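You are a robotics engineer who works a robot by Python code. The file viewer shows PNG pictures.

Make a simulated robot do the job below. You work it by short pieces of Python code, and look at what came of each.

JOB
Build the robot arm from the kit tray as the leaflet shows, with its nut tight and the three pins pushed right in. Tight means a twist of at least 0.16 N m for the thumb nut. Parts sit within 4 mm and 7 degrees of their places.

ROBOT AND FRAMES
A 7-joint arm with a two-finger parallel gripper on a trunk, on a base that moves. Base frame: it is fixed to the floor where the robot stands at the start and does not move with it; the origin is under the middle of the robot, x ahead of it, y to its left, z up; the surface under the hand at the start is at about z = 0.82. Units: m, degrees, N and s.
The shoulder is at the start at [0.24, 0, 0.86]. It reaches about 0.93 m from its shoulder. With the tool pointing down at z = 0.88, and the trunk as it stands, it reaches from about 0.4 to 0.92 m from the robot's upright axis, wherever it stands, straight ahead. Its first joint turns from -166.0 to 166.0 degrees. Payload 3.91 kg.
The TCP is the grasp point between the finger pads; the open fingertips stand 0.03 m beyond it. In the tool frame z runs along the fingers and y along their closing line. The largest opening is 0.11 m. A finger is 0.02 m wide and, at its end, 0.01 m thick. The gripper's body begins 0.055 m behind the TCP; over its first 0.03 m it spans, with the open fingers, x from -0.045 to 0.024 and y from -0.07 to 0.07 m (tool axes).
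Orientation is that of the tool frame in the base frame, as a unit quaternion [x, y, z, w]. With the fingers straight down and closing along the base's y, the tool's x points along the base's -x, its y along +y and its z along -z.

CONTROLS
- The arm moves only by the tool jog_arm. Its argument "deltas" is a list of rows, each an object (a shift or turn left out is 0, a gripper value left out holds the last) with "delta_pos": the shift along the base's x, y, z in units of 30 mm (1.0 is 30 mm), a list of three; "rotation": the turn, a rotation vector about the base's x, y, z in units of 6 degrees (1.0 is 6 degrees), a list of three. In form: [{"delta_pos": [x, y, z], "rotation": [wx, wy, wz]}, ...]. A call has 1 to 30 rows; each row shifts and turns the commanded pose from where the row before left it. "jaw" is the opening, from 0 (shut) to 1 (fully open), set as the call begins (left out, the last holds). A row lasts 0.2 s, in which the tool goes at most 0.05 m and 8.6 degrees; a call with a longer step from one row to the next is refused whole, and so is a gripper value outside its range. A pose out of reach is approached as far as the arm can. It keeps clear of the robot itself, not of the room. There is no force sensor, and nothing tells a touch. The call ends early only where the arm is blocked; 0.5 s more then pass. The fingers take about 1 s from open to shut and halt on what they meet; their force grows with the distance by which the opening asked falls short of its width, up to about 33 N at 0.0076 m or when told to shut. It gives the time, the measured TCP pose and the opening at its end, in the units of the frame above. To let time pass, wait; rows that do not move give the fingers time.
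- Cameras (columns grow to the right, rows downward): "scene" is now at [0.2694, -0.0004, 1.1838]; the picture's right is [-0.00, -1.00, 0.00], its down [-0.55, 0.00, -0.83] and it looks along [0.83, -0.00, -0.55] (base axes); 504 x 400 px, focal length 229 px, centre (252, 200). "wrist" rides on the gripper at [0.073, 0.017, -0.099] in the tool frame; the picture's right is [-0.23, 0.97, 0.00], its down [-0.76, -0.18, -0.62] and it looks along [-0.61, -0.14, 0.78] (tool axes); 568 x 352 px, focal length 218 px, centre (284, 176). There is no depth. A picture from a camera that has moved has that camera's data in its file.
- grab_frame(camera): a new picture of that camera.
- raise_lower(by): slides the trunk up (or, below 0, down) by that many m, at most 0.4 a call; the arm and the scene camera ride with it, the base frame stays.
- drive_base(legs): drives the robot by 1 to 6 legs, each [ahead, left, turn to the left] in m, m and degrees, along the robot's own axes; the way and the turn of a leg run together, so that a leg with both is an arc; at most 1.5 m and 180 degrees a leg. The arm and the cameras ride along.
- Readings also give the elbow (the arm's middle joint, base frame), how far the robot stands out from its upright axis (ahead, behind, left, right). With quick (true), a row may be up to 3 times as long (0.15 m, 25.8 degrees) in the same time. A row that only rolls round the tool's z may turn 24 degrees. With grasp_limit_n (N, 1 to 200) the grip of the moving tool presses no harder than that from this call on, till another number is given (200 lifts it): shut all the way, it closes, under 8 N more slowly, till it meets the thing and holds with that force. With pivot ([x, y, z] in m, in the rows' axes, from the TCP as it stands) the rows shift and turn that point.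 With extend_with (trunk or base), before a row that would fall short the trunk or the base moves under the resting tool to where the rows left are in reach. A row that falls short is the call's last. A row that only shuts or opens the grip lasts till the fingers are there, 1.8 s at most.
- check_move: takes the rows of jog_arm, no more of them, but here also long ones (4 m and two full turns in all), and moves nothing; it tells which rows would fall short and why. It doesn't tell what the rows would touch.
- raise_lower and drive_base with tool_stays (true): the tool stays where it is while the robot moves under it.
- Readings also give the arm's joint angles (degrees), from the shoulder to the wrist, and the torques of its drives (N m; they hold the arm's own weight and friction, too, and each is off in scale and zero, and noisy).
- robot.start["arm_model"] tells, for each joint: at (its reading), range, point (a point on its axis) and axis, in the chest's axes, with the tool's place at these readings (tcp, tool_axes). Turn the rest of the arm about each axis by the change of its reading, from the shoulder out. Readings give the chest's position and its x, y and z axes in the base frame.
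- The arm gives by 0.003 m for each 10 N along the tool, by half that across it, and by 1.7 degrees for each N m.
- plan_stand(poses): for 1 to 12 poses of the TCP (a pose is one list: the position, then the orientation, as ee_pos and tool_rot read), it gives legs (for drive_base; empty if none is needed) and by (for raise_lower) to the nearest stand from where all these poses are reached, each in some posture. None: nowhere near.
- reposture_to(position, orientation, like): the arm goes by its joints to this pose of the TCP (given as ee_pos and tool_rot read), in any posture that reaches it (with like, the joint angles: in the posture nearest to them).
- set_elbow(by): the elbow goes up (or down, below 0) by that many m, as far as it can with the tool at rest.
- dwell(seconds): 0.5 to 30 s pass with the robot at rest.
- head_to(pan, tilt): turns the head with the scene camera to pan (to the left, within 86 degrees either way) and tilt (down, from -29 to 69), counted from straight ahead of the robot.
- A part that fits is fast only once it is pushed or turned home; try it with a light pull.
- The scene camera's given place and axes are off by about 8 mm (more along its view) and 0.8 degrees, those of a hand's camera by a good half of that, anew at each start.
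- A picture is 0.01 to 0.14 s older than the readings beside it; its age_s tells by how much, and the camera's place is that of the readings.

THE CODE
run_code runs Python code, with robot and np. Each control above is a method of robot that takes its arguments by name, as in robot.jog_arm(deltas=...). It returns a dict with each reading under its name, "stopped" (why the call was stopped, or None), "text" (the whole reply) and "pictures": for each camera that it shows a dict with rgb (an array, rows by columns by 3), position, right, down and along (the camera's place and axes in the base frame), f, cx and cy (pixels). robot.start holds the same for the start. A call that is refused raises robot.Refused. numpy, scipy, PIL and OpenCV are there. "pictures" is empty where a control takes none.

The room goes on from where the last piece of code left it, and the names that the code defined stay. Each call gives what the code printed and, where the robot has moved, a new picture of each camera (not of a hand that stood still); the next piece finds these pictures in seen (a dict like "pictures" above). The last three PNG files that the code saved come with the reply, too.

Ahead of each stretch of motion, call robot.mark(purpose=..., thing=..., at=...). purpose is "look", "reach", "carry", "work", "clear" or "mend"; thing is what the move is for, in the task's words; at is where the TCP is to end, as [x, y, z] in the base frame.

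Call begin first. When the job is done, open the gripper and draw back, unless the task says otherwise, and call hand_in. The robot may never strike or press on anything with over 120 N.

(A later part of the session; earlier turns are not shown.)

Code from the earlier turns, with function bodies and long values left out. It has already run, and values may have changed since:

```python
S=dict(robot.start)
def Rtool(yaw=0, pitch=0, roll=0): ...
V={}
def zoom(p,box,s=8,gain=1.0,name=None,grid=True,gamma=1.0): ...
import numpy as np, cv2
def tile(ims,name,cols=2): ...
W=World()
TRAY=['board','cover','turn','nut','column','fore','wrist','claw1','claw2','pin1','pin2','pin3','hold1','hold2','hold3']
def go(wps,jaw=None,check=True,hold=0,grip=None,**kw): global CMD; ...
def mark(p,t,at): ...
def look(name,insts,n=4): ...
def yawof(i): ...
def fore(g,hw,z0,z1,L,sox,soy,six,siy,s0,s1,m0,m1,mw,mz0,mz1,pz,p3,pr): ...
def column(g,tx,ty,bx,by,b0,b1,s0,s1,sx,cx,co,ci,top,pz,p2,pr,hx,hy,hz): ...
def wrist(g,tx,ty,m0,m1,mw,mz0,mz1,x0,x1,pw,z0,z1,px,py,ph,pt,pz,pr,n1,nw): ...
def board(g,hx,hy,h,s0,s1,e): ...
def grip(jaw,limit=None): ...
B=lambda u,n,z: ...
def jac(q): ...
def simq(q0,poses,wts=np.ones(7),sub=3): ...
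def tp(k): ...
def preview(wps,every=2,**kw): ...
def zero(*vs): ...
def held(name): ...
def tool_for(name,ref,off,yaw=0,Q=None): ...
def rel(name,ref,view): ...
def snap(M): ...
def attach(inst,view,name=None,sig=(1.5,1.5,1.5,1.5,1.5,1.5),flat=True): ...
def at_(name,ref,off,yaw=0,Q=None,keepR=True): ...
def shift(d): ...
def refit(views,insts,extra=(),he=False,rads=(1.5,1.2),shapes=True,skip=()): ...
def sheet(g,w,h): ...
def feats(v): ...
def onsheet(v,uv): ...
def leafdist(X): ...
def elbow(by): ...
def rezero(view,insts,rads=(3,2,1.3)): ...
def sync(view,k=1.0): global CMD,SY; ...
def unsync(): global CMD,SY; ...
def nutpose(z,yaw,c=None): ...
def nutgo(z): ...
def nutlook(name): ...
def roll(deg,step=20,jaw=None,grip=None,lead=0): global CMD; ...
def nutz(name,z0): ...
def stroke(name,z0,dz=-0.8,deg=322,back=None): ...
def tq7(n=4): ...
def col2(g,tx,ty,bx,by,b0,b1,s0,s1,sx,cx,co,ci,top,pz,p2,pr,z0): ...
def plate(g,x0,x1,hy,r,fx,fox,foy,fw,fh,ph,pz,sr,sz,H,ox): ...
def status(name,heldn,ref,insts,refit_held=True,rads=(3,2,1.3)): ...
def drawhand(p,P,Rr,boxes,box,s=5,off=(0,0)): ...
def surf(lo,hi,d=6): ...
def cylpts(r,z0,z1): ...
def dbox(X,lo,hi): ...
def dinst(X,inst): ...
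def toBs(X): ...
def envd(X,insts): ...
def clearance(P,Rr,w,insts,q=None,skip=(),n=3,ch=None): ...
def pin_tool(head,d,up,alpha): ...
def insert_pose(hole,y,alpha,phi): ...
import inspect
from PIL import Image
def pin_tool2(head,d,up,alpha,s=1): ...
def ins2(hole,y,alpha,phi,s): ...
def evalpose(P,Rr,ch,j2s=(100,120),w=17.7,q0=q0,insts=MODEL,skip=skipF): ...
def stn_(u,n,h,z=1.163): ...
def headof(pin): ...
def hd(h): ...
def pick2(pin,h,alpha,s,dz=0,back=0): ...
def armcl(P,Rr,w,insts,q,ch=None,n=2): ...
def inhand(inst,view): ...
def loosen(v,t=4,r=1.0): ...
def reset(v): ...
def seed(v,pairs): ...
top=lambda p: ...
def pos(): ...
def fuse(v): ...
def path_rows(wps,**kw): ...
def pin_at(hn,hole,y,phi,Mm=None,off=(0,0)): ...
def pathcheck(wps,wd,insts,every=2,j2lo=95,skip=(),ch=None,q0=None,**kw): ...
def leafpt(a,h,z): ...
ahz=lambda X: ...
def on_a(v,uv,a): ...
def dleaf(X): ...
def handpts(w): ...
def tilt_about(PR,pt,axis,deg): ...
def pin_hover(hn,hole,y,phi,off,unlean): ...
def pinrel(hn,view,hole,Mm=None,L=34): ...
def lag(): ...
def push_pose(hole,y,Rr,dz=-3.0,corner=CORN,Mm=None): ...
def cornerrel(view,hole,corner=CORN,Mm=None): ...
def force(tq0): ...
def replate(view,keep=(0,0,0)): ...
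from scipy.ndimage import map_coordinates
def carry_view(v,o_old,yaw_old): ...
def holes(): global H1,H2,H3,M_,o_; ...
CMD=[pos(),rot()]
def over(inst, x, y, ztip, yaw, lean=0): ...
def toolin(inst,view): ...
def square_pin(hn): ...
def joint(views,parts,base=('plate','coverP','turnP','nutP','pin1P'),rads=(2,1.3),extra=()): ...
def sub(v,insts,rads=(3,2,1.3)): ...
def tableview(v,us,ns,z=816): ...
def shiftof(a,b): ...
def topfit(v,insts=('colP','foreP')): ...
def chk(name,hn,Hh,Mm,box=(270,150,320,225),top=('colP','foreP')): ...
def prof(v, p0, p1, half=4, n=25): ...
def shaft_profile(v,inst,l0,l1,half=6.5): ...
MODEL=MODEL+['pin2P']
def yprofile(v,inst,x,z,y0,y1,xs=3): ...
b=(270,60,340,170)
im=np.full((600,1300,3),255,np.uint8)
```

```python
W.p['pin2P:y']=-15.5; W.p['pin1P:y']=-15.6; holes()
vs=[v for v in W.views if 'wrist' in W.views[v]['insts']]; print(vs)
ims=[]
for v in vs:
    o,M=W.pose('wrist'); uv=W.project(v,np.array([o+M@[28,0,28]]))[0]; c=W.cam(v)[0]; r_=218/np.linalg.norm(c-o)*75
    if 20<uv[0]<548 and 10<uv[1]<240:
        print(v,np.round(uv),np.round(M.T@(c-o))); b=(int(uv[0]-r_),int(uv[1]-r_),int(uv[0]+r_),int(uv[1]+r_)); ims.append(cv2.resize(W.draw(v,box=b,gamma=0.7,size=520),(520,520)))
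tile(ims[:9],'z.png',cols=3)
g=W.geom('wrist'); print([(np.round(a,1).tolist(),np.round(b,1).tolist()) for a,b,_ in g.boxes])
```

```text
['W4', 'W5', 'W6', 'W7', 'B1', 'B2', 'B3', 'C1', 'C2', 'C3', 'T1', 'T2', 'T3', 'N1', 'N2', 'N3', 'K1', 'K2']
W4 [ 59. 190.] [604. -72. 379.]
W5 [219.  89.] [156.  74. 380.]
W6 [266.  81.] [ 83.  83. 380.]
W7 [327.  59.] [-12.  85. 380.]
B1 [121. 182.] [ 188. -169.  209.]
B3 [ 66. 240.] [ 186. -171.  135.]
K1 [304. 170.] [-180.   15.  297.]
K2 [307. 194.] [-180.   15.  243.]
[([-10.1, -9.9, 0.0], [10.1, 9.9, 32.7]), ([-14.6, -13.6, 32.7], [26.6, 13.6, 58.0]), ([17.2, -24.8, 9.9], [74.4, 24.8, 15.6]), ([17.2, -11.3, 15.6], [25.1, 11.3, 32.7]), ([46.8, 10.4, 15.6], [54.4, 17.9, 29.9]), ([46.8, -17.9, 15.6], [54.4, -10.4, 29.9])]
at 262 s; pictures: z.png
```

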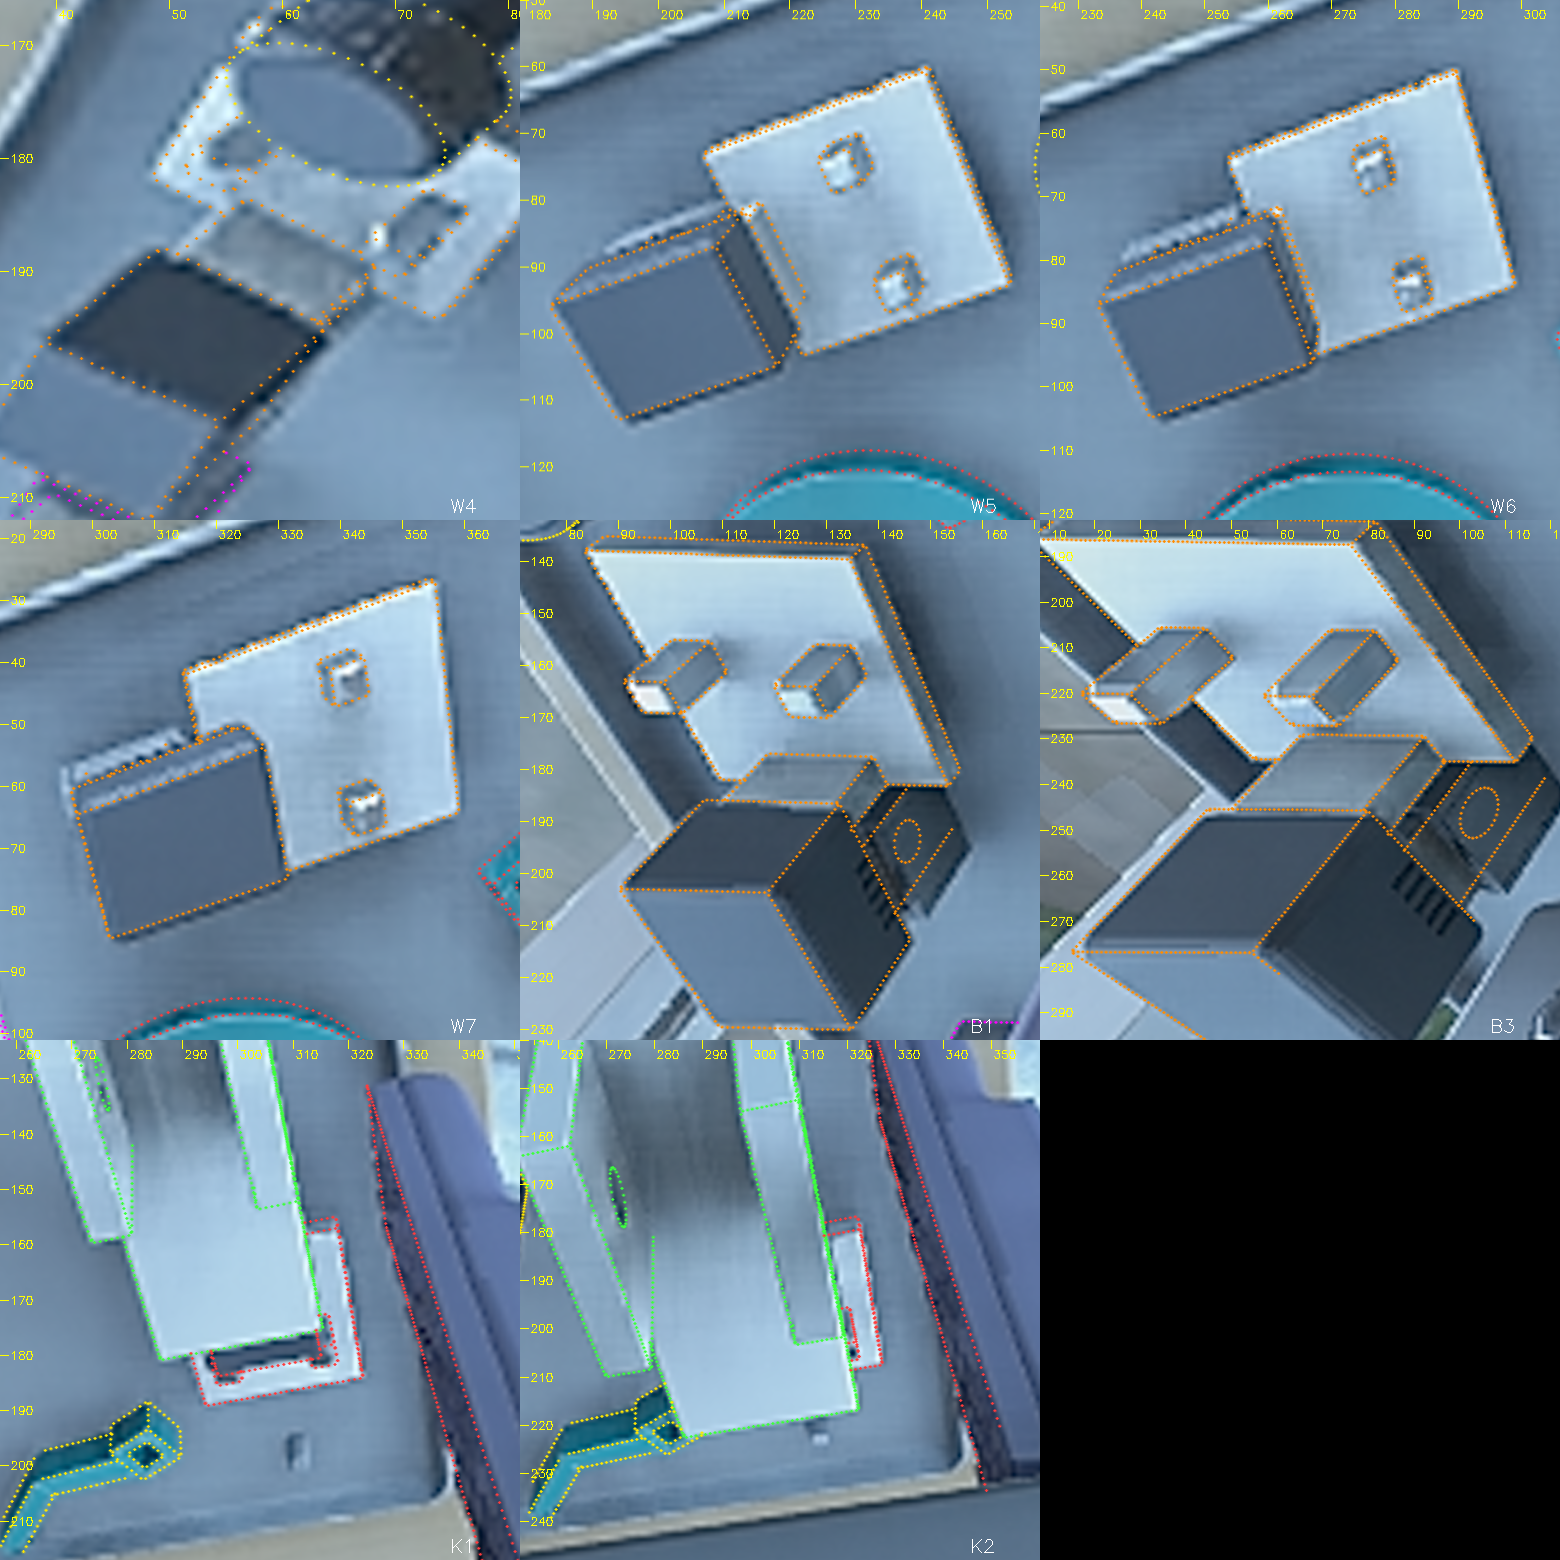

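View /workdir/runs/start0

```text
367M	/workdir/runs/start0
1.4M	/workdir/runs/start0/L1.png
904K	/workdir/runs/start0/a.png
496K	/workdir/runs/start0/b.png
1.3M	/workdir/runs/start0/c.png
1.6M	/workdir/runs/start0/h.png
1.3M	/workdir/runs/start0/h2.png
1.5M	/workdir/runs/start0/k1.png
1.1M	/workdir/runs/start0/k3.png
440K	/workdir/runs/start0/k4.png
1.4M	/workdir/runs/start0/k7.png
1.7M	/workdir/runs/start0/n1.png
784K	/workdir/runs/start0/n11.png
928K	/workdir/runs/start0/n14.png
632K	/workdir/runs/start0/n3.png
512K	/workdir/runs/start0/n4.png
812K	/workdir/runs/start0/n8.png
1.3M	/workdir/runs/start0/n9.png
4.0K	/workdir/runs/start0/now.json
179M	/workdir/runs/start0/pics
4.0K	/workdir/runs/start0/pics/000_scene.json
320K	/workdir/runs/start0/pics/000_scene.png
4.0K	/workdir/runs/start0/pics/000_wrist.json
280K	/workdir/runs/start0/pics/000_wrist.png
4.0K	/workdir/runs/start0/pics/001_scene.json
320K	/workdir/runs/start0/pics/001_scene.png
4.0K	/workdir/runs/start0/pics/001_wrist.json
284K	/workdir/runs/start0/pics/001_wrist.png
4.0K	/workdir/runs/start0/pics/003_scene.json
320K	/workdir/runs/start0/pics/003_scene.png
4.0K	/workdir/runs/start0/pics/004_scene.json
320K	/workdir/runs/start0/pics/004_scene.png
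4.0K	/workdir/runs/start0/pics/004_wrist.json
292K	/workdir/runs/start0/pics/004_wrist.png
4.0K	/workdir/runs/start0/pics/005_scene.json
320K	/workdir/runs/start0/pics/005_scene.png
4.0K	/workdir/runs/start0/pics/007_scene.json
248K	/workdir/runs/start0/pics/007_scene.png
4.0K	/workdir/runs/start0/pics/008_scene.json
248K	/workdir/runs/start0/pics/008_scene.png
4.0K	/workdir/runs/start0/pics/008_wrist.json
284K	/workdir/runs/start0/pics/008_wrist.png
4.0K	/workdir/runs/start0/pics/010_scene.json
248K	/workdir/runs/start0/pics/010_scene.png
4.0K	/workdir/runs/start0/pics/010_wrist.json
284K	/workdir/runs/start0/pics/010_wrist.png
4.0K	/workdir/runs/start0/pics/012_scene.json
248K	/workdir/runs/start0/pics/012_scene.png
4.0K	/workdir/runs/start0/pics/012_wrist.json
284K	/workdir/runs/start0/pics/012_wrist.png
4.0K	/workdir/runs/start0/pics/017_scene.json
248K	/workdir/runs/start0/pics/017_scene.png
4.0K	/workdir/runs/start0/pics/017_wrist.json
284K	/workdir/runs/start0/pics/017_wrist.png
4.0K	/workdir/runs/start0/pics/020_scene.json
328K	/workdir/runs/start0/pics/020_scene.png
4.0K	/workdir/runs/start0/pics/021_wrist.json
308K	/workdir/runs/start0/pics/021_wrist.png
4.0K	/workdir/runs/start0/pics/022_scene.json
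328K	/workdir/runs/start0/pics/022_scene.png
4.0K	/workdir/runs/start0/pics/022_wrist.json
308K	/workdir/runs/start0/pics/022_wrist.png
4.0K	/workdir/runs/start0/pics/025_wrist.json
276K	/workdir/runs/start0/pics/025_wrist.png
4.0K	/workdir/runs/start0/pics/026_scene.json
324K	/workdir/runs/start0/pics/026_scene.png
4.0K	/workdir/runs/start0/pics/026_wrist.json
276K	/workdir/runs/start0/pics/026_wrist.png
4.0K	/workdir/runs/start0/pics/027_scene.json
324K	/workdir/runs/start0/pics/027_scene.png
4.0K	/workdir/runs/start0/pics/029_wrist.json
288K	/workdir/runs/start0/pics/029_wrist.png
4.0K	/workdir/runs/start0/pics/030_scene.json
328K	/workdir/runs/start0/pics/030_scene.png
4.0K	/workdir/runs/start0/pics/032_wrist.json
268K	/workdir/runs/start0/pics/032_wrist.png
4.0K	/workdir/runs/start0/pics/033_scene.json
336K	/workdir/runs/start0/pics/033_scene.png
4.0K	/workdir/runs/start0/pics/034_scene.json
336K	/workdir/runs/start0/pics/034_scene.png
4.0K	/workdir/runs/start0/pics/034_wrist.json
268K	/workdir/runs/start0/pics/034_wrist.png
4.0K	/workdir/runs/start0/pics/035_wrist.json
268K	/workdir/runs/start0/pics/035_wrist.png
4.0K	/workdir/runs/start0/pics/038_wrist.json
312K	/workdir/runs/start0/pics/038_wrist.png
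4.0K	/workdir/runs/start0/pics/039_scene.json
320K	/workdir/runs/start0/pics/039_scene.png
4.0K	/workdir/runs/start0/pics/040_scene.json
320K	/workdir/runs/start0/pics/040_scene.png
4.0K	/workdir/runs/start0/pics/040_wrist.json
312K	/workdir/runs/start0/pics/040_wrist.png
4.0K	/workdir/runs/start0/pics/042_wrist.json
300K	/workdir/runs/start0/pics/042_wrist.png
4.0K	/workdir/runs/start0/pics/043_wrist.json
296K	/workdir/runs/start0/pics/043_wrist.png
4.0K	/workdir/runs/start0/pics/044_wrist.json
296K	/workdir/runs/start0/pics/044_wrist.png
4.0K	/workdir/runs/start0/pics/045_wrist.json
300K	/workdir/runs/start0/pics/045_wrist.png
4.0K	/workdir/runs/start0/pics/047_wrist.json
292K	/workdir/runs/start0/pics/047_wrist.png
4.0K	/workdir/runs/start0/pics/048_wrist.json
300K	/workdir/runs/start0/pics/048_wrist.png
4.0K	/workdir/runs/start0/pics/049_wrist.json
292K	/workdir/runs/start0/pics/049_wrist.png
4.0K	/workdir/runs/start0/pics/050_wrist.json
292K	/workdir/runs/start0/pics/050_wrist.png
4.0K	/workdir/runs/start0/pics/051_scene.json
288K	/workdir/runs/start0/pics/051_scene.png
4.0K	/workdir/runs/start0/pics/051_wrist.json
292K	/workdir/runs/start0/pics/051_wrist.png
4.0K	/workdir/runs/start0/pics/052_scene.json
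288K	/workdir/runs/start0/pics/052_scene.png
4.0K	/workdir/runs/start0/pics/053_scene.json
288K	/workdir/runs/start0/pics/053_scene.png
4.0K	/workdir/runs/start0/pics/054_scene.json
288K	/workdir/runs/start0/pics/054_scene.png
4.0K	/workdir/runs/start0/pics/055_scene.json
288K	/workdir/runs/start0/pics/055_scene.png
4.0K	/workdir/runs/start0/pics/058_wrist.json
296K	/workdir/runs/start0/pics/058_wrist.png
4.0K	/workdir/runs/start0/pics/059_wrist.json
296K	/workdir/runs/start0/pics/059_wrist.png
4.0K	/workdir/runs/start0/pics/060_wrist.json
284K	/workdir/runs/start0/pics/060_wrist.png
4.0K	/workdir/runs/start0/pics/061_wrist.json
300K	/workdir/runs/start0/pics/061_wrist.png
4.0K	/workdir/runs/start0/pics/062_scene.json
296K	/workdir/runs/start0/pics/062_scene.png
4.0K	/workdir/runs/start0/pics/063_scene.json
296K	/workdir/runs/start0/pics/063_scene.png
4.0K	/workdir/runs/start0/pics/064_scene.json
296K	/workdir/runs/start0/pics/064_scene.png
4.0K	/workdir/runs/start0/pics/065_scene.json
296K	/workdir/runs/start0/pics/065_scene.png
4.0K	/workdir/runs/start0/pics/066_scene.json
296K	/workdir/runs/start0/pics/066_scene.png
4.0K	/workdir/runs/start0/pics/066_wrist.json
292K	/workdir/runs/start0/pics/066_wrist.png
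4.0K	/workdir/runs/start0/pics/067_wrist.json
296K	/workdir/runs/start0/pics/067_wrist.png
4.0K	/workdir/runs/start0/pics/070_wrist.json
268K	/workdir/runs/start0/pics/070_wrist.png
4.0K	/workdir/runs/start0/pics/071_wrist.json
268K	/workdir/runs/start0/pics/071_wrist.png
4.0K	/workdir/runs/start0/pics/072_wrist.json
272K	/workdir/runs/start0/pics/072_wrist.png
4.0K	/workdir/runs/start0/pics/073_wrist.json
272K	/workdir/runs/start0/pics/073_wrist.png
4.0K	/workdir/runs/start0/pics/074_scene.json
304K	/workdir/runs/start0/pics/074_scene.png
4.0K	/workdir/runs/start0/pics/074_wrist.json
268K	/workdir/runs/start0/pics/074_wrist.png
4.0K	/workdir/runs/start0/pics/076_scene.json
304K	/workdir/runs/start0/pics/076_scene.png
4.0K	/workdir/runs/start0/pics/076_wrist.json
268K	/workdir/runs/start0/pics/076_wrist.png
4.0K	/workdir/runs/start0/pics/079_wrist.json
252K	/workdir/runs/start0/pics/079_wrist.png
4.0K	/workdir/runs/start0/pics/080_wrist.json
248K	/workdir/runs/start0/pics/080_wrist.png
4.0K	/workdir/runs/start0/pics/081_wrist.json
248K	/workdir/runs/start0/pics/081_wrist.png
4.0K	/workdir/runs/start0/pics/082_wrist.json
252K	/workdir/runs/start0/pics/082_wrist.png
4.0K	/workdir/runs/start0/pics/084_wrist.json
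252K	/workdir/runs/start0/pics/084_wrist.png
4.0K	/workdir/runs/start0/pics/085_wrist.json
248K	/workdir/runs/start0/pics/085_wrist.png
4.0K	/workdir/runs/start0/pics/086_wrist.json
248K	/workdir/runs/start0/pics/086_wrist.png
4.0K	/workdir/runs/start0/pics/087_wrist.json
248K	/workdir/runs/start0/pics/087_wrist.png
4.0K	/workdir/runs/start0/pics/088_scene.json
304K	/workdir/runs/start0/pics/088_scene.png
4.0K	/workdir/runs/start0/pics/088_wrist.json
248K	/workdir/runs/start0/pics/088_wrist.png
4.0K	/workdir/runs/start0/pics/090_scene.json
304K	/workdir/runs/start0/pics/090_scene.png
4.0K	/workdir/runs/start0/pics/090_wrist.json
< truncated lines 182-1247 >
252K	/workdir/runs/start0/pics/767_wrist.png
4.0K	/workdir/runs/start0/pics/770_wrist.json
252K	/workdir/runs/start0/pics/770_wrist.png
4.0K	/workdir/runs/start0/pics/771_wrist.json
252K	/workdir/runs/start0/pics/771_wrist.png
4.0K	/workdir/runs/start0/pics/772_wrist.json
252K	/workdir/runs/start0/pics/772_wrist.png
4.0K	/workdir/runs/start0/pics/773_wrist.json
252K	/workdir/runs/start0/pics/773_wrist.png
4.0K	/workdir/runs/start0/pics/774_wrist.json
252K	/workdir/runs/start0/pics/774_wrist.png
4.0K	/workdir/runs/start0/pics/775_wrist.json
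252K	/workdir/runs/start0/pics/775_wrist.png
4.0K	/workdir/runs/start0/pics/776_wrist.json
252K	/workdir/runs/start0/pics/776_wrist.png
4.0K	/workdir/runs/start0/pics/777_wrist.json
248K	/workdir/runs/start0/pics/777_wrist.png
4.0K	/workdir/runs/start0/pics/778_scene.json
300K	/workdir/runs/start0/pics/778_scene.png
4.0K	/workdir/runs/start0/pics/778_wrist.json
252K	/workdir/runs/start0/pics/778_wrist.png
4.0K	/workdir/runs/start0/pics/781_wrist.json
252K	/workdir/runs/start0/pics/781_wrist.png
4.0K	/workdir/runs/start0/pics/782_wrist.json
256K	/workdir/runs/start0/pics/782_wrist.png
4.0K	/workdir/runs/start0/pics/783_wrist.json
252K	/workdir/runs/start0/pics/783_wrist.png
4.0K	/workdir/runs/start0/pics/784_wrist.json
252K	/workdir/runs/start0/pics/784_wrist.png
4.0K	/workdir/runs/start0/pics/785_wrist.json
248K	/workdir/runs/start0/pics/785_wrist.png
4.0K	/workdir/runs/start0/pics/786_wrist.json
252K	/workdir/runs/start0/pics/786_wrist.png
4.0K	/workdir/runs/start0/pics/787_wrist.json
252K	/workdir/runs/start0/pics/787_wrist.png
4.0K	/workdir/runs/start0/pics/788_wrist.json
256K	/workdir/runs/start0/pics/788_wrist.png
4.0K	/workdir/runs/start0/pics/791_wrist.json
252K	/workdir/runs/start0/pics/791_wrist.png
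4.0K	/workdir/runs/start0/pics/792_wrist.json
252K	/workdir/runs/start0/pics/792_wrist.png
4.0K	/workdir/runs/start0/pics/793_wrist.json
252K	/workdir/runs/start0/pics/793_wrist.png
4.0K	/workdir/runs/start0/pics/794_wrist.json
252K	/workdir/runs/start0/pics/794_wrist.png
4.0K	/workdir/runs/start0/pics/795_wrist.json
248K	/workdir/runs/start0/pics/795_wrist.png
4.0K	/workdir/runs/start0/pics/796_wrist.json
252K	/workdir/runs/start0/pics/796_wrist.png
4.0K	/workdir/runs/start0/pics/797_wrist.json
252K	/workdir/runs/start0/pics/797_wrist.png
4.0K	/workdir/runs/start0/pics/798_wrist.json
252K	/workdir/runs/start0/pics/798_wrist.png
4.0K	/workdir/runs/start0/pics/799_scene.json
300K	/workdir/runs/start0/pics/799_scene.png
4.0K	/workdir/runs/start0/pics/799_wrist.json
248K	/workdir/runs/start0/pics/799_wrist.png
4.0K	/workdir/runs/start0/pics/802_wrist.json
252K	/workdir/runs/start0/pics/802_wrist.png
4.0K	/workdir/runs/start0/pics/803_wrist.json
256K	/workdir/runs/start0/pics/803_wrist.png
4.0K	/workdir/runs/start0/pics/804_wrist.json
256K	/workdir/runs/start0/pics/804_wrist.png
4.0K	/workdir/runs/start0/pics/805_wrist.json
252K	/workdir/runs/start0/pics/805_wrist.png
4.0K	/workdir/runs/start0/pics/806_wrist.json
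252K	/workdir/runs/start0/pics/806_wrist.png
4.0K	/workdir/runs/start0/pics/807_wrist.json
252K	/workdir/runs/start0/pics/807_wrist.png
4.0K	/workdir/runs/start0/pics/808_wrist.json
252K	/workdir/runs/start0/pics/808_wrist.png
4.0K	/workdir/runs/start0/pics/809_wrist.json
252K	/workdir/runs/start0/pics/809_wrist.png
4.0K	/workdir/runs/start0/pics/810_scene.json
300K	/workdir/runs/start0/pics/810_scene.png
4.0K	/workdir/runs/start0/pics/810_wrist.json
256K	/workdir/runs/start0/pics/810_wrist.png
4.0K	/workdir/runs/start0/pics/814_scene.json
300K	/workdir/runs/start0/pics/814_scene.png
4.0K	/workdir/runs/start0/pics/814_wrist.json
252K	/workdir/runs/start0/pics/814_wrist.png
4.0K	/workdir/runs/start0/pics/817_wrist.json
244K	/workdir/runs/start0/pics/817_wrist.png
4.0K	/workdir/runs/start0/pics/818_wrist.json
244K	/workdir/runs/start0/pics/818_wrist.png
4.0K	/workdir/runs/start0/pics/819_wrist.json
240K	/workdir/runs/start0/pics/819_wrist.png
4.0K	/workdir/runs/start0/pics/820_wrist.json
240K	/workdir/runs/start0/pics/820_wrist.png
4.0K	/workdir/runs/start0/pics/821_wrist.json
244K	/workdir/runs/start0/pics/821_wrist.png
4.0K	/workdir/runs/start0/pics/822_wrist.json
240K	/workdir/runs/start0/pics/822_wrist.png
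4.0K	/workdir/runs/start0/pics/823_wrist.json
240K	/workdir/runs/start0/pics/823_wrist.png
4.0K	/workdir/runs/start0/pics/824_wrist.json
240K	/workdir/runs/start0/pics/824_wrist.png
4.0K	/workdir/runs/start0/pics/825_scene.json
308K	/workdir/runs/start0/pics/825_scene.png
4.0K	/workdir/runs/start0/pics/825_wrist.json
240K	/workdir/runs/start0/pics/825_wrist.png
4.0K	/workdir/runs/start0/pics/828_wrist.json
240K	/workdir/runs/start0/pics/828_wrist.png
4.0K	/workdir/runs/start0/pics/829_wrist.json
240K	/workdir/runs/start0/pics/829_wrist.png
4.0K	/workdir/runs/start0/pics/830_wrist.json
240K	/workdir/runs/start0/pics/830_wrist.png
4.0K	/workdir/runs/start0/pics/831_wrist.json
244K	/workdir/runs/start0/pics/831_wrist.png
4.0K	/workdir/runs/start0/pics/832_wrist.json
244K	/workdir/runs/start0/pics/832_wrist.png
4.0K	/workdir/runs/start0/pics/833_wrist.json
240K	/workdir/runs/start0/pics/833_wrist.png
4.0K	/workdir/runs/start0/pics/834_wrist.json
240K	/workdir/runs/start0/pics/834_wrist.png
4.0K	/workdir/runs/start0/pics/835_wrist.json
244K	/workdir/runs/start0/pics/835_wrist.png
4.0K	/workdir/runs/start0/pics/836_scene.json
308K	/workdir/runs/start0/pics/836_scene.png
4.0K	/workdir/runs/start0/pics/836_wrist.json
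244K	/workdir/runs/start0/pics/836_wrist.png
4.0K	/workdir/runs/start0/pics/838_wrist.json
240K	/workdir/runs/start0/pics/838_wrist.png
4.0K	/workdir/runs/start0/pics/839_wrist.json
240K	/workdir/runs/start0/pics/839_wrist.png
4.0K	/workdir/runs/start0/pics/840_wrist.json
240K	/workdir/runs/start0/pics/840_wrist.png
4.0K	/workdir/runs/start0/pics/841_wrist.json
240K	/workdir/runs/start0/pics/841_wrist.png
4.0K	/workdir/runs/start0/pics/842_wrist.json
240K	/workdir/runs/start0/pics/842_wrist.png
4.0K	/workdir/runs/start0/pics/843_wrist.json
240K	/workdir/runs/start0/pics/843_wrist.png
4.0K	/workdir/runs/start0/pics/844_wrist.json
240K	/workdir/runs/start0/pics/844_wrist.png
4.0K	/workdir/runs/start0/pics/845_wrist.json
236K	/workdir/runs/start0/pics/845_wrist.png
4.0K	/workdir/runs/start0/pics/846_scene.json
308K	/workdir/runs/start0/pics/846_scene.png
4.0K	/workdir/runs/start0/pics/846_wrist.json
240K	/workdir/runs/start0/pics/846_wrist.png
4.0K	/workdir/runs/start0/pics/849_wrist.json
240K	/workdir/runs/start0/pics/849_wrist.png
4.0K	/workdir/runs/start0/pics/850_wrist.json
236K	/workdir/runs/start0/pics/850_wrist.png
4.0K	/workdir/runs/start0/pics/851_wrist.json
240K	/workdir/runs/start0/pics/851_wrist.png
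4.0K	/workdir/runs/start0/pics/852_wrist.json
236K	/workdir/runs/start0/pics/852_wrist.png
4.0K	/workdir/runs/start0/pics/853_wrist.json
244K	/workdir/runs/start0/pics/853_wrist.png
4.0K	/workdir/runs/start0/pics/854_wrist.json
240K	/workdir/runs/start0/pics/854_wrist.png
4.0K	/workdir/runs/start0/pics/855_wrist.json
240K	/workdir/runs/start0/pics/855_wrist.png
4.0K	/workdir/runs/start0/pics/856_wrist.json
244K	/workdir/runs/start0/pics/856_wrist.png
4.0K	/workdir/runs/start0/pics/857_wrist.json
244K	/workdir/runs/start0/pics/857_wrist.png
4.0K	/workdir/runs/start0/pics/858_wrist.json
244K	/workdir/runs/start0/pics/858_wrist.png
4.0K	/workdir/runs/start0/pics/859_scene.json
308K	/workdir/runs/start0/pics/859_scene.png
4.0K	/workdir/runs/start0/pics/859_wrist.json
240K	/workdir/runs/start0/pics/859_wrist.png
0	/workdir/runs/start0/printed.txt
1.1M	/workdir/runs/start0/r1.png
936K	/workdir/runs/start0/r2.png
828K	/workdir/runs/start0/r3.png
1.6M	/workdir/runs/start0/s0.png
1.7M	/workdir/runs/start0/s1.png
612K	/workdir/runs/start0/s2.png
1.7M	/workdir/runs/start0/s3.png
860K	/workdir/runs/start0/scene_now.png
664K	/workdir/runs/start0/sim.png
1.3M	/workdir/runs/start0/t7.png
16K	/workdir/runs/start0/vis.py
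572K	/workdir/runs/start0/wrist_now.png
1.8M	/workdir/runs/start0/z.png
20K	/workdir/runs/start0/z2.png
```

```python
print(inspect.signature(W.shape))
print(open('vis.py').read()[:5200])
unsync()
Pg,Rg=over('wrist',6,0,37,0)
w10=[(CMD[0]+np.array([0,0,.065]),CMD[1]),(B(600,400,1100),Rtool(160,0)),(B(880,285,1010),Rg),(Pg+np.array([0,0,.04]),Rg)]
rows=pathcheck(w10,52,MODEL+TRAY,every=2,j2lo=92); print(len(rows),robot.check_move(deltas=rows[:30])['text'])
```

```text
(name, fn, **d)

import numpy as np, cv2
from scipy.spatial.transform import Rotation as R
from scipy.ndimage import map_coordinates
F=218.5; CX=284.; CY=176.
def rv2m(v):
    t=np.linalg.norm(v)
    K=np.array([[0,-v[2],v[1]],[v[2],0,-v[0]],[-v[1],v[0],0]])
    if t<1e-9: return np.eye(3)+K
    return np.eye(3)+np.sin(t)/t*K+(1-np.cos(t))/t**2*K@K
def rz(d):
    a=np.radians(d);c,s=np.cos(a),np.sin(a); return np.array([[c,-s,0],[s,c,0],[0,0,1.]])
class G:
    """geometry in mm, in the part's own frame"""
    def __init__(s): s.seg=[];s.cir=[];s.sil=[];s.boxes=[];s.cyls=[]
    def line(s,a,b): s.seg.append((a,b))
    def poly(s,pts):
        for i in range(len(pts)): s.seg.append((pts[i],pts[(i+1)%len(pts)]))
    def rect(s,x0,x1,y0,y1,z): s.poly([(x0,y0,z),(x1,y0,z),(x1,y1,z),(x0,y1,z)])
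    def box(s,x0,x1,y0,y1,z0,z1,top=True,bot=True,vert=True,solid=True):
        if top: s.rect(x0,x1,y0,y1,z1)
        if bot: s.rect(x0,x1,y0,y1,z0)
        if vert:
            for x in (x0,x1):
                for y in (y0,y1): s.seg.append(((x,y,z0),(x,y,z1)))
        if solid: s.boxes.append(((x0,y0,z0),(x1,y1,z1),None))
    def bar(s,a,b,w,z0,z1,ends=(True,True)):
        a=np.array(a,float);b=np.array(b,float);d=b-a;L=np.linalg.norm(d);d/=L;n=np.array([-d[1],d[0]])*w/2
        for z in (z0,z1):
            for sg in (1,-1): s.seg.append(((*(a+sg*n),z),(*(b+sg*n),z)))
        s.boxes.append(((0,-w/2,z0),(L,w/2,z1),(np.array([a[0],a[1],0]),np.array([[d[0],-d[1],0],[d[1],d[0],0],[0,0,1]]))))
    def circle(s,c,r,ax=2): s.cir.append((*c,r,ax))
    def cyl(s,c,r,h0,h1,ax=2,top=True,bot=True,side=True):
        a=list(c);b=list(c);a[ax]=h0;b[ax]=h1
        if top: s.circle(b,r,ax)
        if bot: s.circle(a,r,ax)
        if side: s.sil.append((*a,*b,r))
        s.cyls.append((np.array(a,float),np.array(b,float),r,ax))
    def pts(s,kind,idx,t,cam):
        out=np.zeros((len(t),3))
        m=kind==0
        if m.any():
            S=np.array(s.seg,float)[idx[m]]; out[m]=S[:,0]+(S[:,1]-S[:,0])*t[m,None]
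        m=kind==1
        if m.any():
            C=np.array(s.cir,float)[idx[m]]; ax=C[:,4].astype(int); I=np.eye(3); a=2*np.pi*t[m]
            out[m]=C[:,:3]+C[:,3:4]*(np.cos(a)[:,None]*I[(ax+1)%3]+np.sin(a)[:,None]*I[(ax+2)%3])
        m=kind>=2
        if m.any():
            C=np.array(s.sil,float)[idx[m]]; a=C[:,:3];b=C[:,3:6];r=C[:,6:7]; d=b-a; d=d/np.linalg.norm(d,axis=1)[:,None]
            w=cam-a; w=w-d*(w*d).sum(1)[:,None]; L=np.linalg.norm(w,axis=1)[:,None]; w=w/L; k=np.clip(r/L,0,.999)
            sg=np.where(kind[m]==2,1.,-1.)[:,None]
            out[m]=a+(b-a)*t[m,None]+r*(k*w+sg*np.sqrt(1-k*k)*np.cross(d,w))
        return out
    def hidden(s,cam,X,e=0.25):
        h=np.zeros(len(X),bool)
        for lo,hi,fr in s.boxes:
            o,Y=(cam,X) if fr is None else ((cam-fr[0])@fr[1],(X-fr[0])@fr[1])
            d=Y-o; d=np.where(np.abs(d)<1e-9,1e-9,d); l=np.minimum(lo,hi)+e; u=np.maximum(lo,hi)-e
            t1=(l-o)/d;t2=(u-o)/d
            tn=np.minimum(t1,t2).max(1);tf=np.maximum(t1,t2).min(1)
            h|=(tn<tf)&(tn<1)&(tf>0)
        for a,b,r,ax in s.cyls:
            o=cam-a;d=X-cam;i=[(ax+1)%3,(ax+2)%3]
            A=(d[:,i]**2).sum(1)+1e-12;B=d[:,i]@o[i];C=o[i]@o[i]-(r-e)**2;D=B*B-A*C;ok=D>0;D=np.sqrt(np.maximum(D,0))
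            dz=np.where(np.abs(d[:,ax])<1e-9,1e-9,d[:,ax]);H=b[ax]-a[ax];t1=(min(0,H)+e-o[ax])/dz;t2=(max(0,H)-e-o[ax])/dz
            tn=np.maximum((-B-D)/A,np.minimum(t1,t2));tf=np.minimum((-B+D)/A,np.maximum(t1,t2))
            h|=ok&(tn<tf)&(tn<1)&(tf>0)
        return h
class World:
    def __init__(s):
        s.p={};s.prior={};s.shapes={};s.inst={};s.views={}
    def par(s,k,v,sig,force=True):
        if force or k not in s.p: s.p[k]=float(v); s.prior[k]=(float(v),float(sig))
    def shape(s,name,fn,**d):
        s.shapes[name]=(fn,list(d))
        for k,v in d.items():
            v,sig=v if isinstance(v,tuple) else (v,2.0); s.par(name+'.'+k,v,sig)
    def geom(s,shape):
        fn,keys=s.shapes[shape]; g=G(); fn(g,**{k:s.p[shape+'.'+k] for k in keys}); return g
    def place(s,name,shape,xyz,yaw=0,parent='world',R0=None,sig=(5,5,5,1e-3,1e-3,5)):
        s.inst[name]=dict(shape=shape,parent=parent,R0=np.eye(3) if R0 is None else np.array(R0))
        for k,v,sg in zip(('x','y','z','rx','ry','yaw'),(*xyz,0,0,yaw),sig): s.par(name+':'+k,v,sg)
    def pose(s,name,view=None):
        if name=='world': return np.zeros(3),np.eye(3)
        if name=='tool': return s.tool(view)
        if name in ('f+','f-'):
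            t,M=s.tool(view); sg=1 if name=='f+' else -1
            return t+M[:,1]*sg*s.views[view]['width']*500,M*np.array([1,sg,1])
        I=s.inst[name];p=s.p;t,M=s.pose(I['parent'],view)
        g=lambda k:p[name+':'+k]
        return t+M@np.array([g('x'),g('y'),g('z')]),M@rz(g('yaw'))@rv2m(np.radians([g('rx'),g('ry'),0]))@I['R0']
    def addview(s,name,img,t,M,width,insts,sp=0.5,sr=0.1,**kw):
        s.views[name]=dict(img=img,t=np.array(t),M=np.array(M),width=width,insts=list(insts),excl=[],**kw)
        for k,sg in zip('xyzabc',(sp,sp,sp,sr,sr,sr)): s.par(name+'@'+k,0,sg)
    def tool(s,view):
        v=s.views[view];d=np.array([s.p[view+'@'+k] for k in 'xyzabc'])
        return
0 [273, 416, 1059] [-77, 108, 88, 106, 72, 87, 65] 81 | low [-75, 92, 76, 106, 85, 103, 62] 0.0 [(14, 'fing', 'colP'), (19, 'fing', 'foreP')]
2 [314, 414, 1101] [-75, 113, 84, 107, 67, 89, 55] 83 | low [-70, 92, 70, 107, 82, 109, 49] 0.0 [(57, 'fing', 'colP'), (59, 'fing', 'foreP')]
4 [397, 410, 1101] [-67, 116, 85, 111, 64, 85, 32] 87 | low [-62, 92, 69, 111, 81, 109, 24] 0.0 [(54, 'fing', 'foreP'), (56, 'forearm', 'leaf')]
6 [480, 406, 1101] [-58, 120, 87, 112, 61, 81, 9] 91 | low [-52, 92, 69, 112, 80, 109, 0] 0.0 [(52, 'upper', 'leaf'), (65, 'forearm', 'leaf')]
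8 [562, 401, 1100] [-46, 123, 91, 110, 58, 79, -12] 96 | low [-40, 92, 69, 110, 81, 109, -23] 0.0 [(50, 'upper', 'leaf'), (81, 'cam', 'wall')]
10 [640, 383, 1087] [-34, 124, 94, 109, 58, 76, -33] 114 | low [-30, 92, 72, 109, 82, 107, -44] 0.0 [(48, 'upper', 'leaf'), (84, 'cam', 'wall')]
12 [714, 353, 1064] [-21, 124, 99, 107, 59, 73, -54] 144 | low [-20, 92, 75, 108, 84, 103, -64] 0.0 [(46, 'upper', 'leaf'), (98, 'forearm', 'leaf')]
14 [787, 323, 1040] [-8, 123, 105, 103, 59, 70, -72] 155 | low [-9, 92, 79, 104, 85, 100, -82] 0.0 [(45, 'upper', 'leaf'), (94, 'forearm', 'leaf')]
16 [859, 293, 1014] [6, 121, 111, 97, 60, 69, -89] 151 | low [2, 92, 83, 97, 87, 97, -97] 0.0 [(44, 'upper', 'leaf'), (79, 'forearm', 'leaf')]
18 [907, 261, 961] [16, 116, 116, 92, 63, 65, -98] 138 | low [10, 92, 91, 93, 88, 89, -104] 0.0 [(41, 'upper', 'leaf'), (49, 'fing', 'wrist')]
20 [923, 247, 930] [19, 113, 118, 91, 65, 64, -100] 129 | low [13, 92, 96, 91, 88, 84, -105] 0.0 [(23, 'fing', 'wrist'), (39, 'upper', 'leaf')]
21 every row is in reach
at 262 s; pictures: scene, wrist
```

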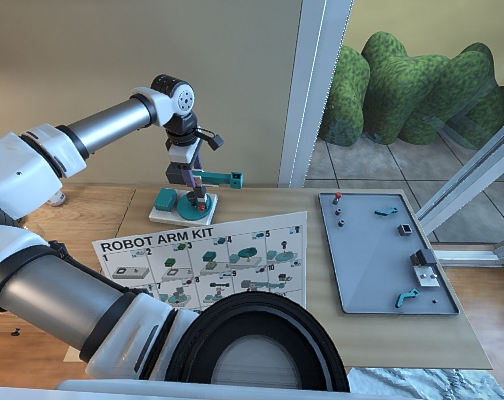

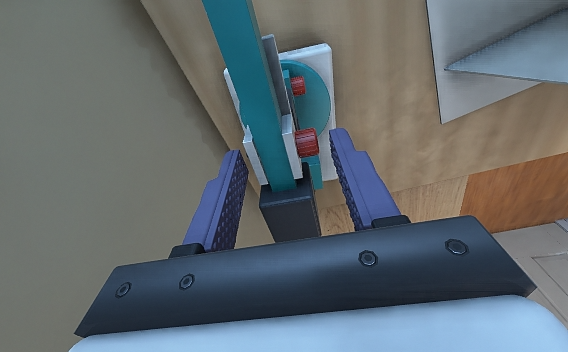

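```python
mark('reach','wrist',Pg)
Ph,_=over('wrist',-22,0,76,0)
w10=[(CMD[0]+np.array([0,0,.065]),CMD[1]),(B(600,400,1100),Rtool(160,0)),(B(880,310,1000),Rg),(Ph,Rg)]
go(w10)
look('w1',['wrist','claw1'],n=8); loosen('w1',1,0.2); rezero('w1',['wrist','claw1'],rads=(4,2,1.3))
b=(235,70,345,200); tile([W.draw('w1',box=b,gamma=0.6),W.draw('w1',box=b,over=False,gamma=0.5)],'z.png')
```

```text
rows 21 err mm [ 0.8 -2.4  0.2] deg [ 0.2   0.16 -0.28] B [925.8 274.8 929.6] w 0.0576 q [14.2, 100.0, 104.5, 86.5, 78.7, 76.7, -99.7] clear [0.119, 0.144, 0.381]
w1@ x=0.54(0.27) y=0.72(0.27) z=0.35(0.47) a=0.06(0.15) b=0.09(0.10) c=-0.08(0.11)
at 267 s; pictures: scene, wrist, z.png
```

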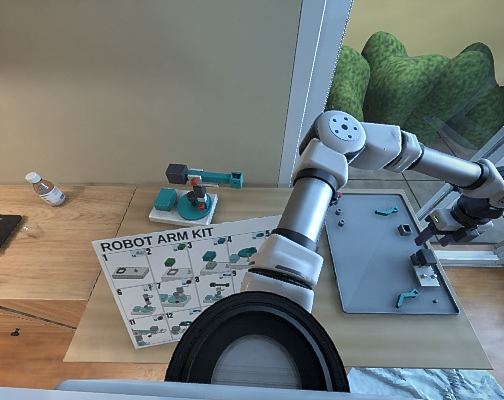

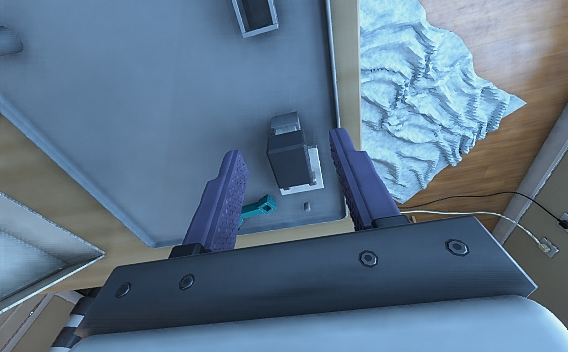

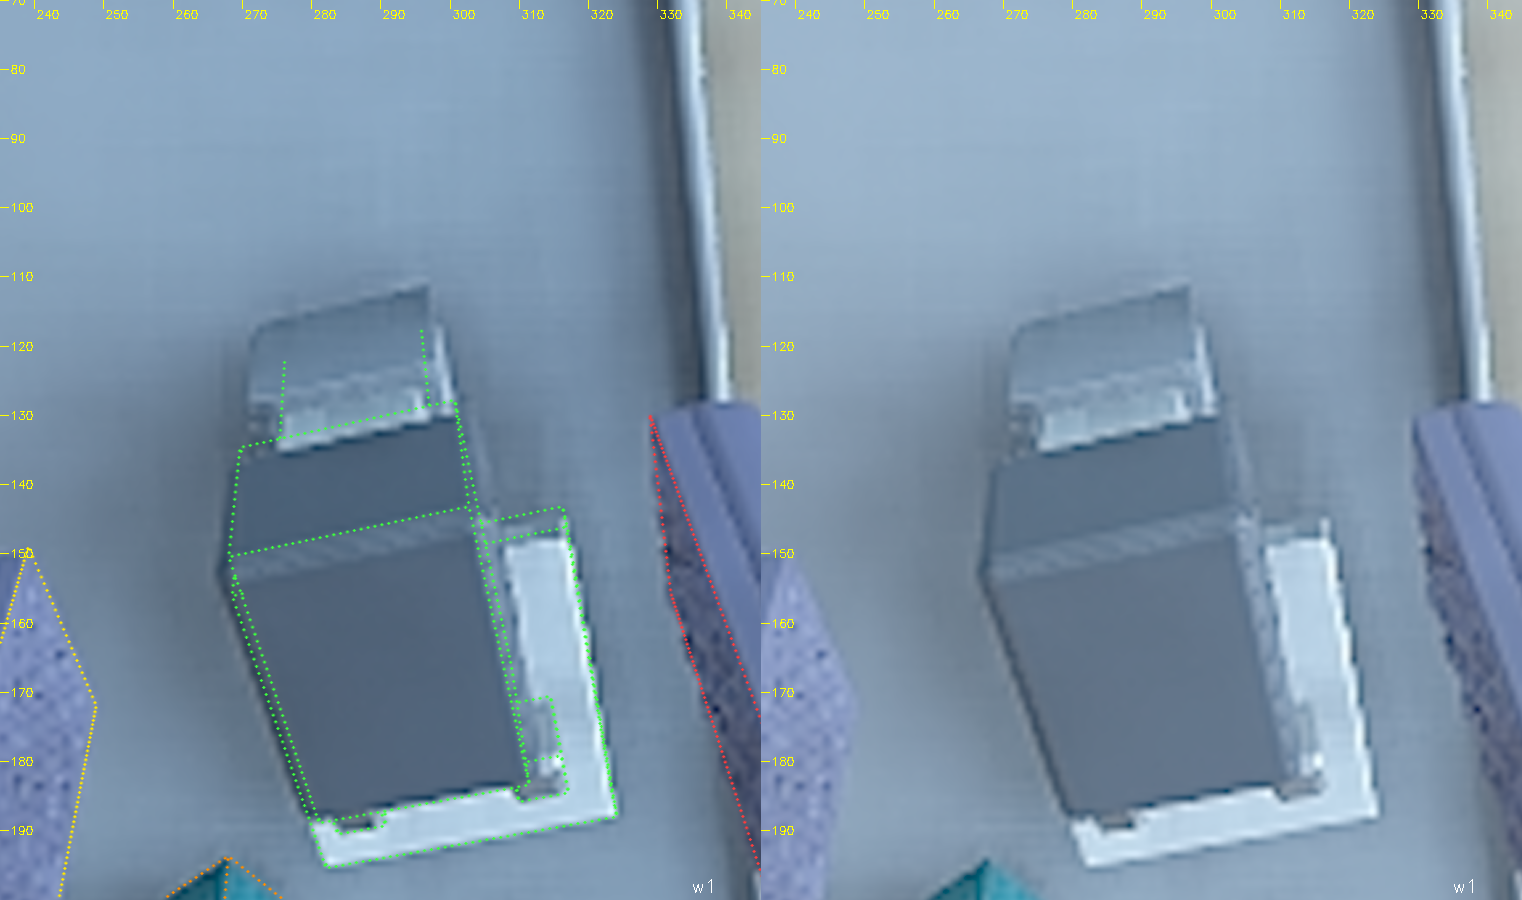

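```python
sync('w1',0.5)
Pg,Rg=over('wrist',4,0,38,0)
go([(Pg+np.array([0,0,.02]),Rg),(Pg,Rg)],v=0.018,blend=0.02)
look('w2',['wrist','claw1'],n=8); loosen('w2',1,0.2); rezero('w2',['wrist','claw1'],rads=(3,2,1.3))
print(toolin('wrist','w2'))
b=(235,90,365,250); tile([W.draw('w2',box=b,gamma=0.6),W.draw('w2',box=b,over=False,gamma=0.5)],'z.png')
```

```text
offset [ 1.74 -2.84  1.54] [ 0.31  0.27 -0.38]
rows 5 err mm [-2.6 -1.2 -0.9] deg [0.09 0.14 0.3 ] B [923.3 246.2 890.5] w 0.0576 q [15.3, 97.7, 107.2, 89.9, 81.8, 73.2, -104.9] clear [0.107, 0.131, 0.374]
w2@ x=0.29(0.18) y=-0.10(0.09) z=-0.94(0.27) a=0.17(0.13) b=0.27(0.08) c=-0.43(0.09)
(array([ 6.02,  0.75, 36.9 ]), array([ -0.37,   0.77, 179.89]))
at 268 s; pictures: scene, wrist, z.png
```

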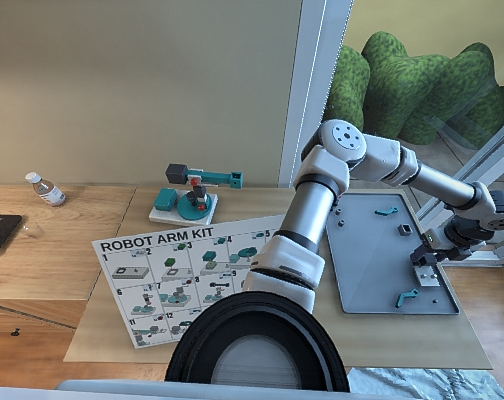

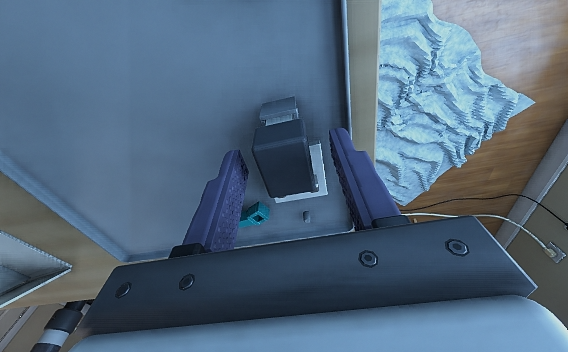

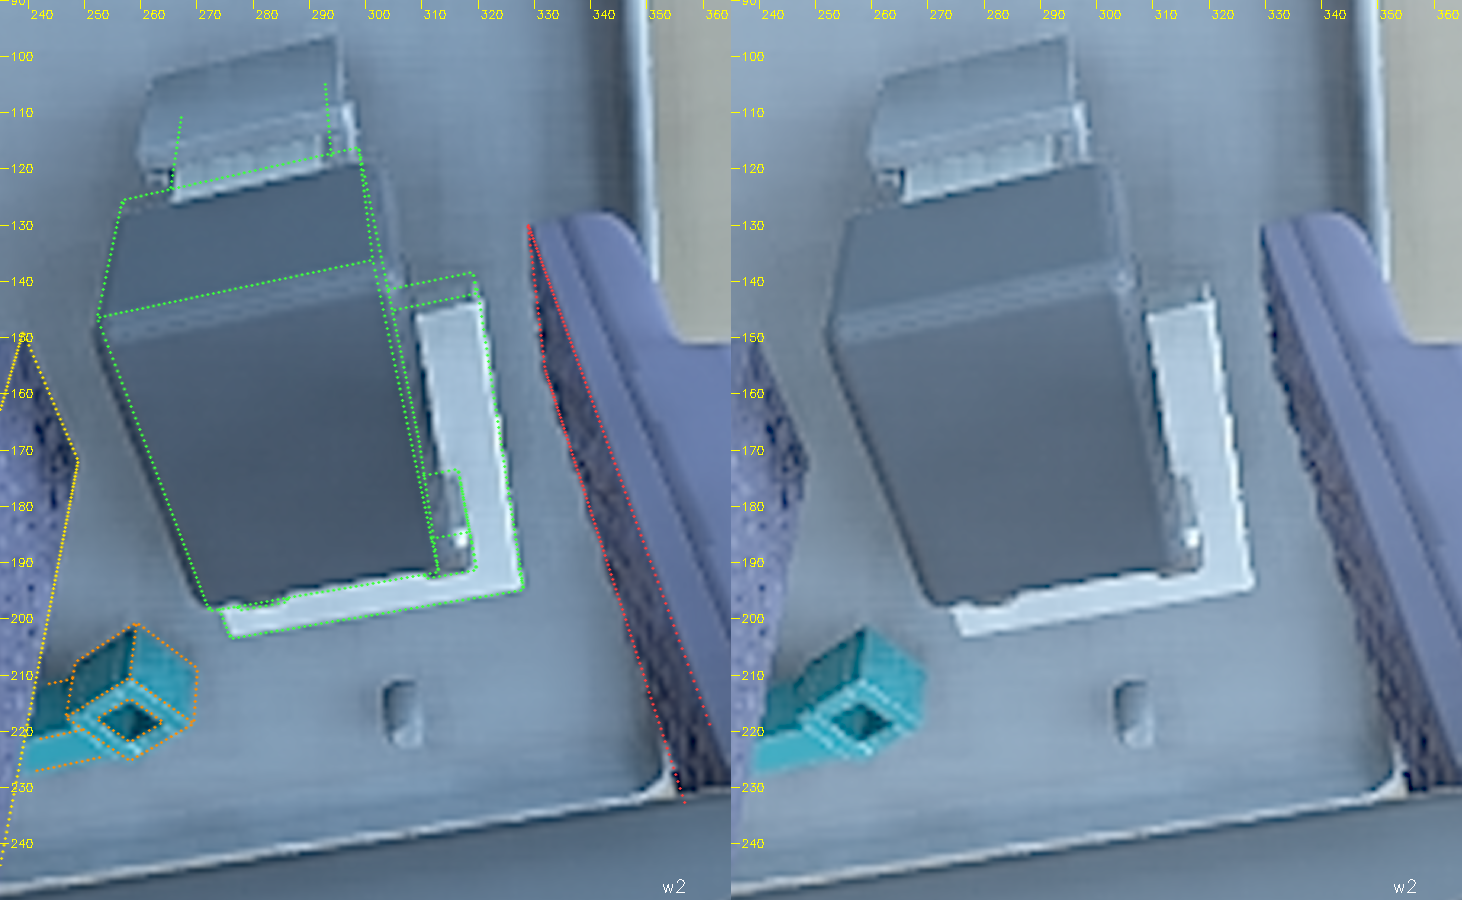

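```python
go([shift(W.pose('wrist')[1]@[0,-0.5,0])],nmin=1,jaw=0.0,hold=4)
look('w3',['wrist','claw1'],n=6); loosen('w3',1,0.2)
Pt,_=over('foreP',114.8+4,0,5.5+37,0); mark('carry','wrist',Pt)
go([shift((0,0,38))],v=0.016)
look('w4',['claw1'],n=8); loosen('w4',1,0.2)
b=(235,80,345,220); tile([zoom(V['w3'],b,s=8,gamma=0.6),zoom(V['w4'],b,s=8,gamma=0.6)],'z.png')
```

```text
rows 5 err mm [-2.6 -1.2 -0.9] deg [0.22 0.05 0.3 ] B [922.8 246.2 890.5] w 0.0308 q [15.2, 97.7, 107.3, 90.0, 81.8, 73.2, -105.0] clear [0.107, 0.131, 0.373]
rows 4 err mm [-0.1 -0.4 -1.1] deg [0.09 0.14 0.19] B [923.1 248.8 928.3] w 0.0308 q [14.4, 100.7, 104.5, 90.7, 79.0, 75.9, -104.4] clear [0.122, 0.148, 0.374]
at 271 s; pictures: scene, wrist, z.png
```

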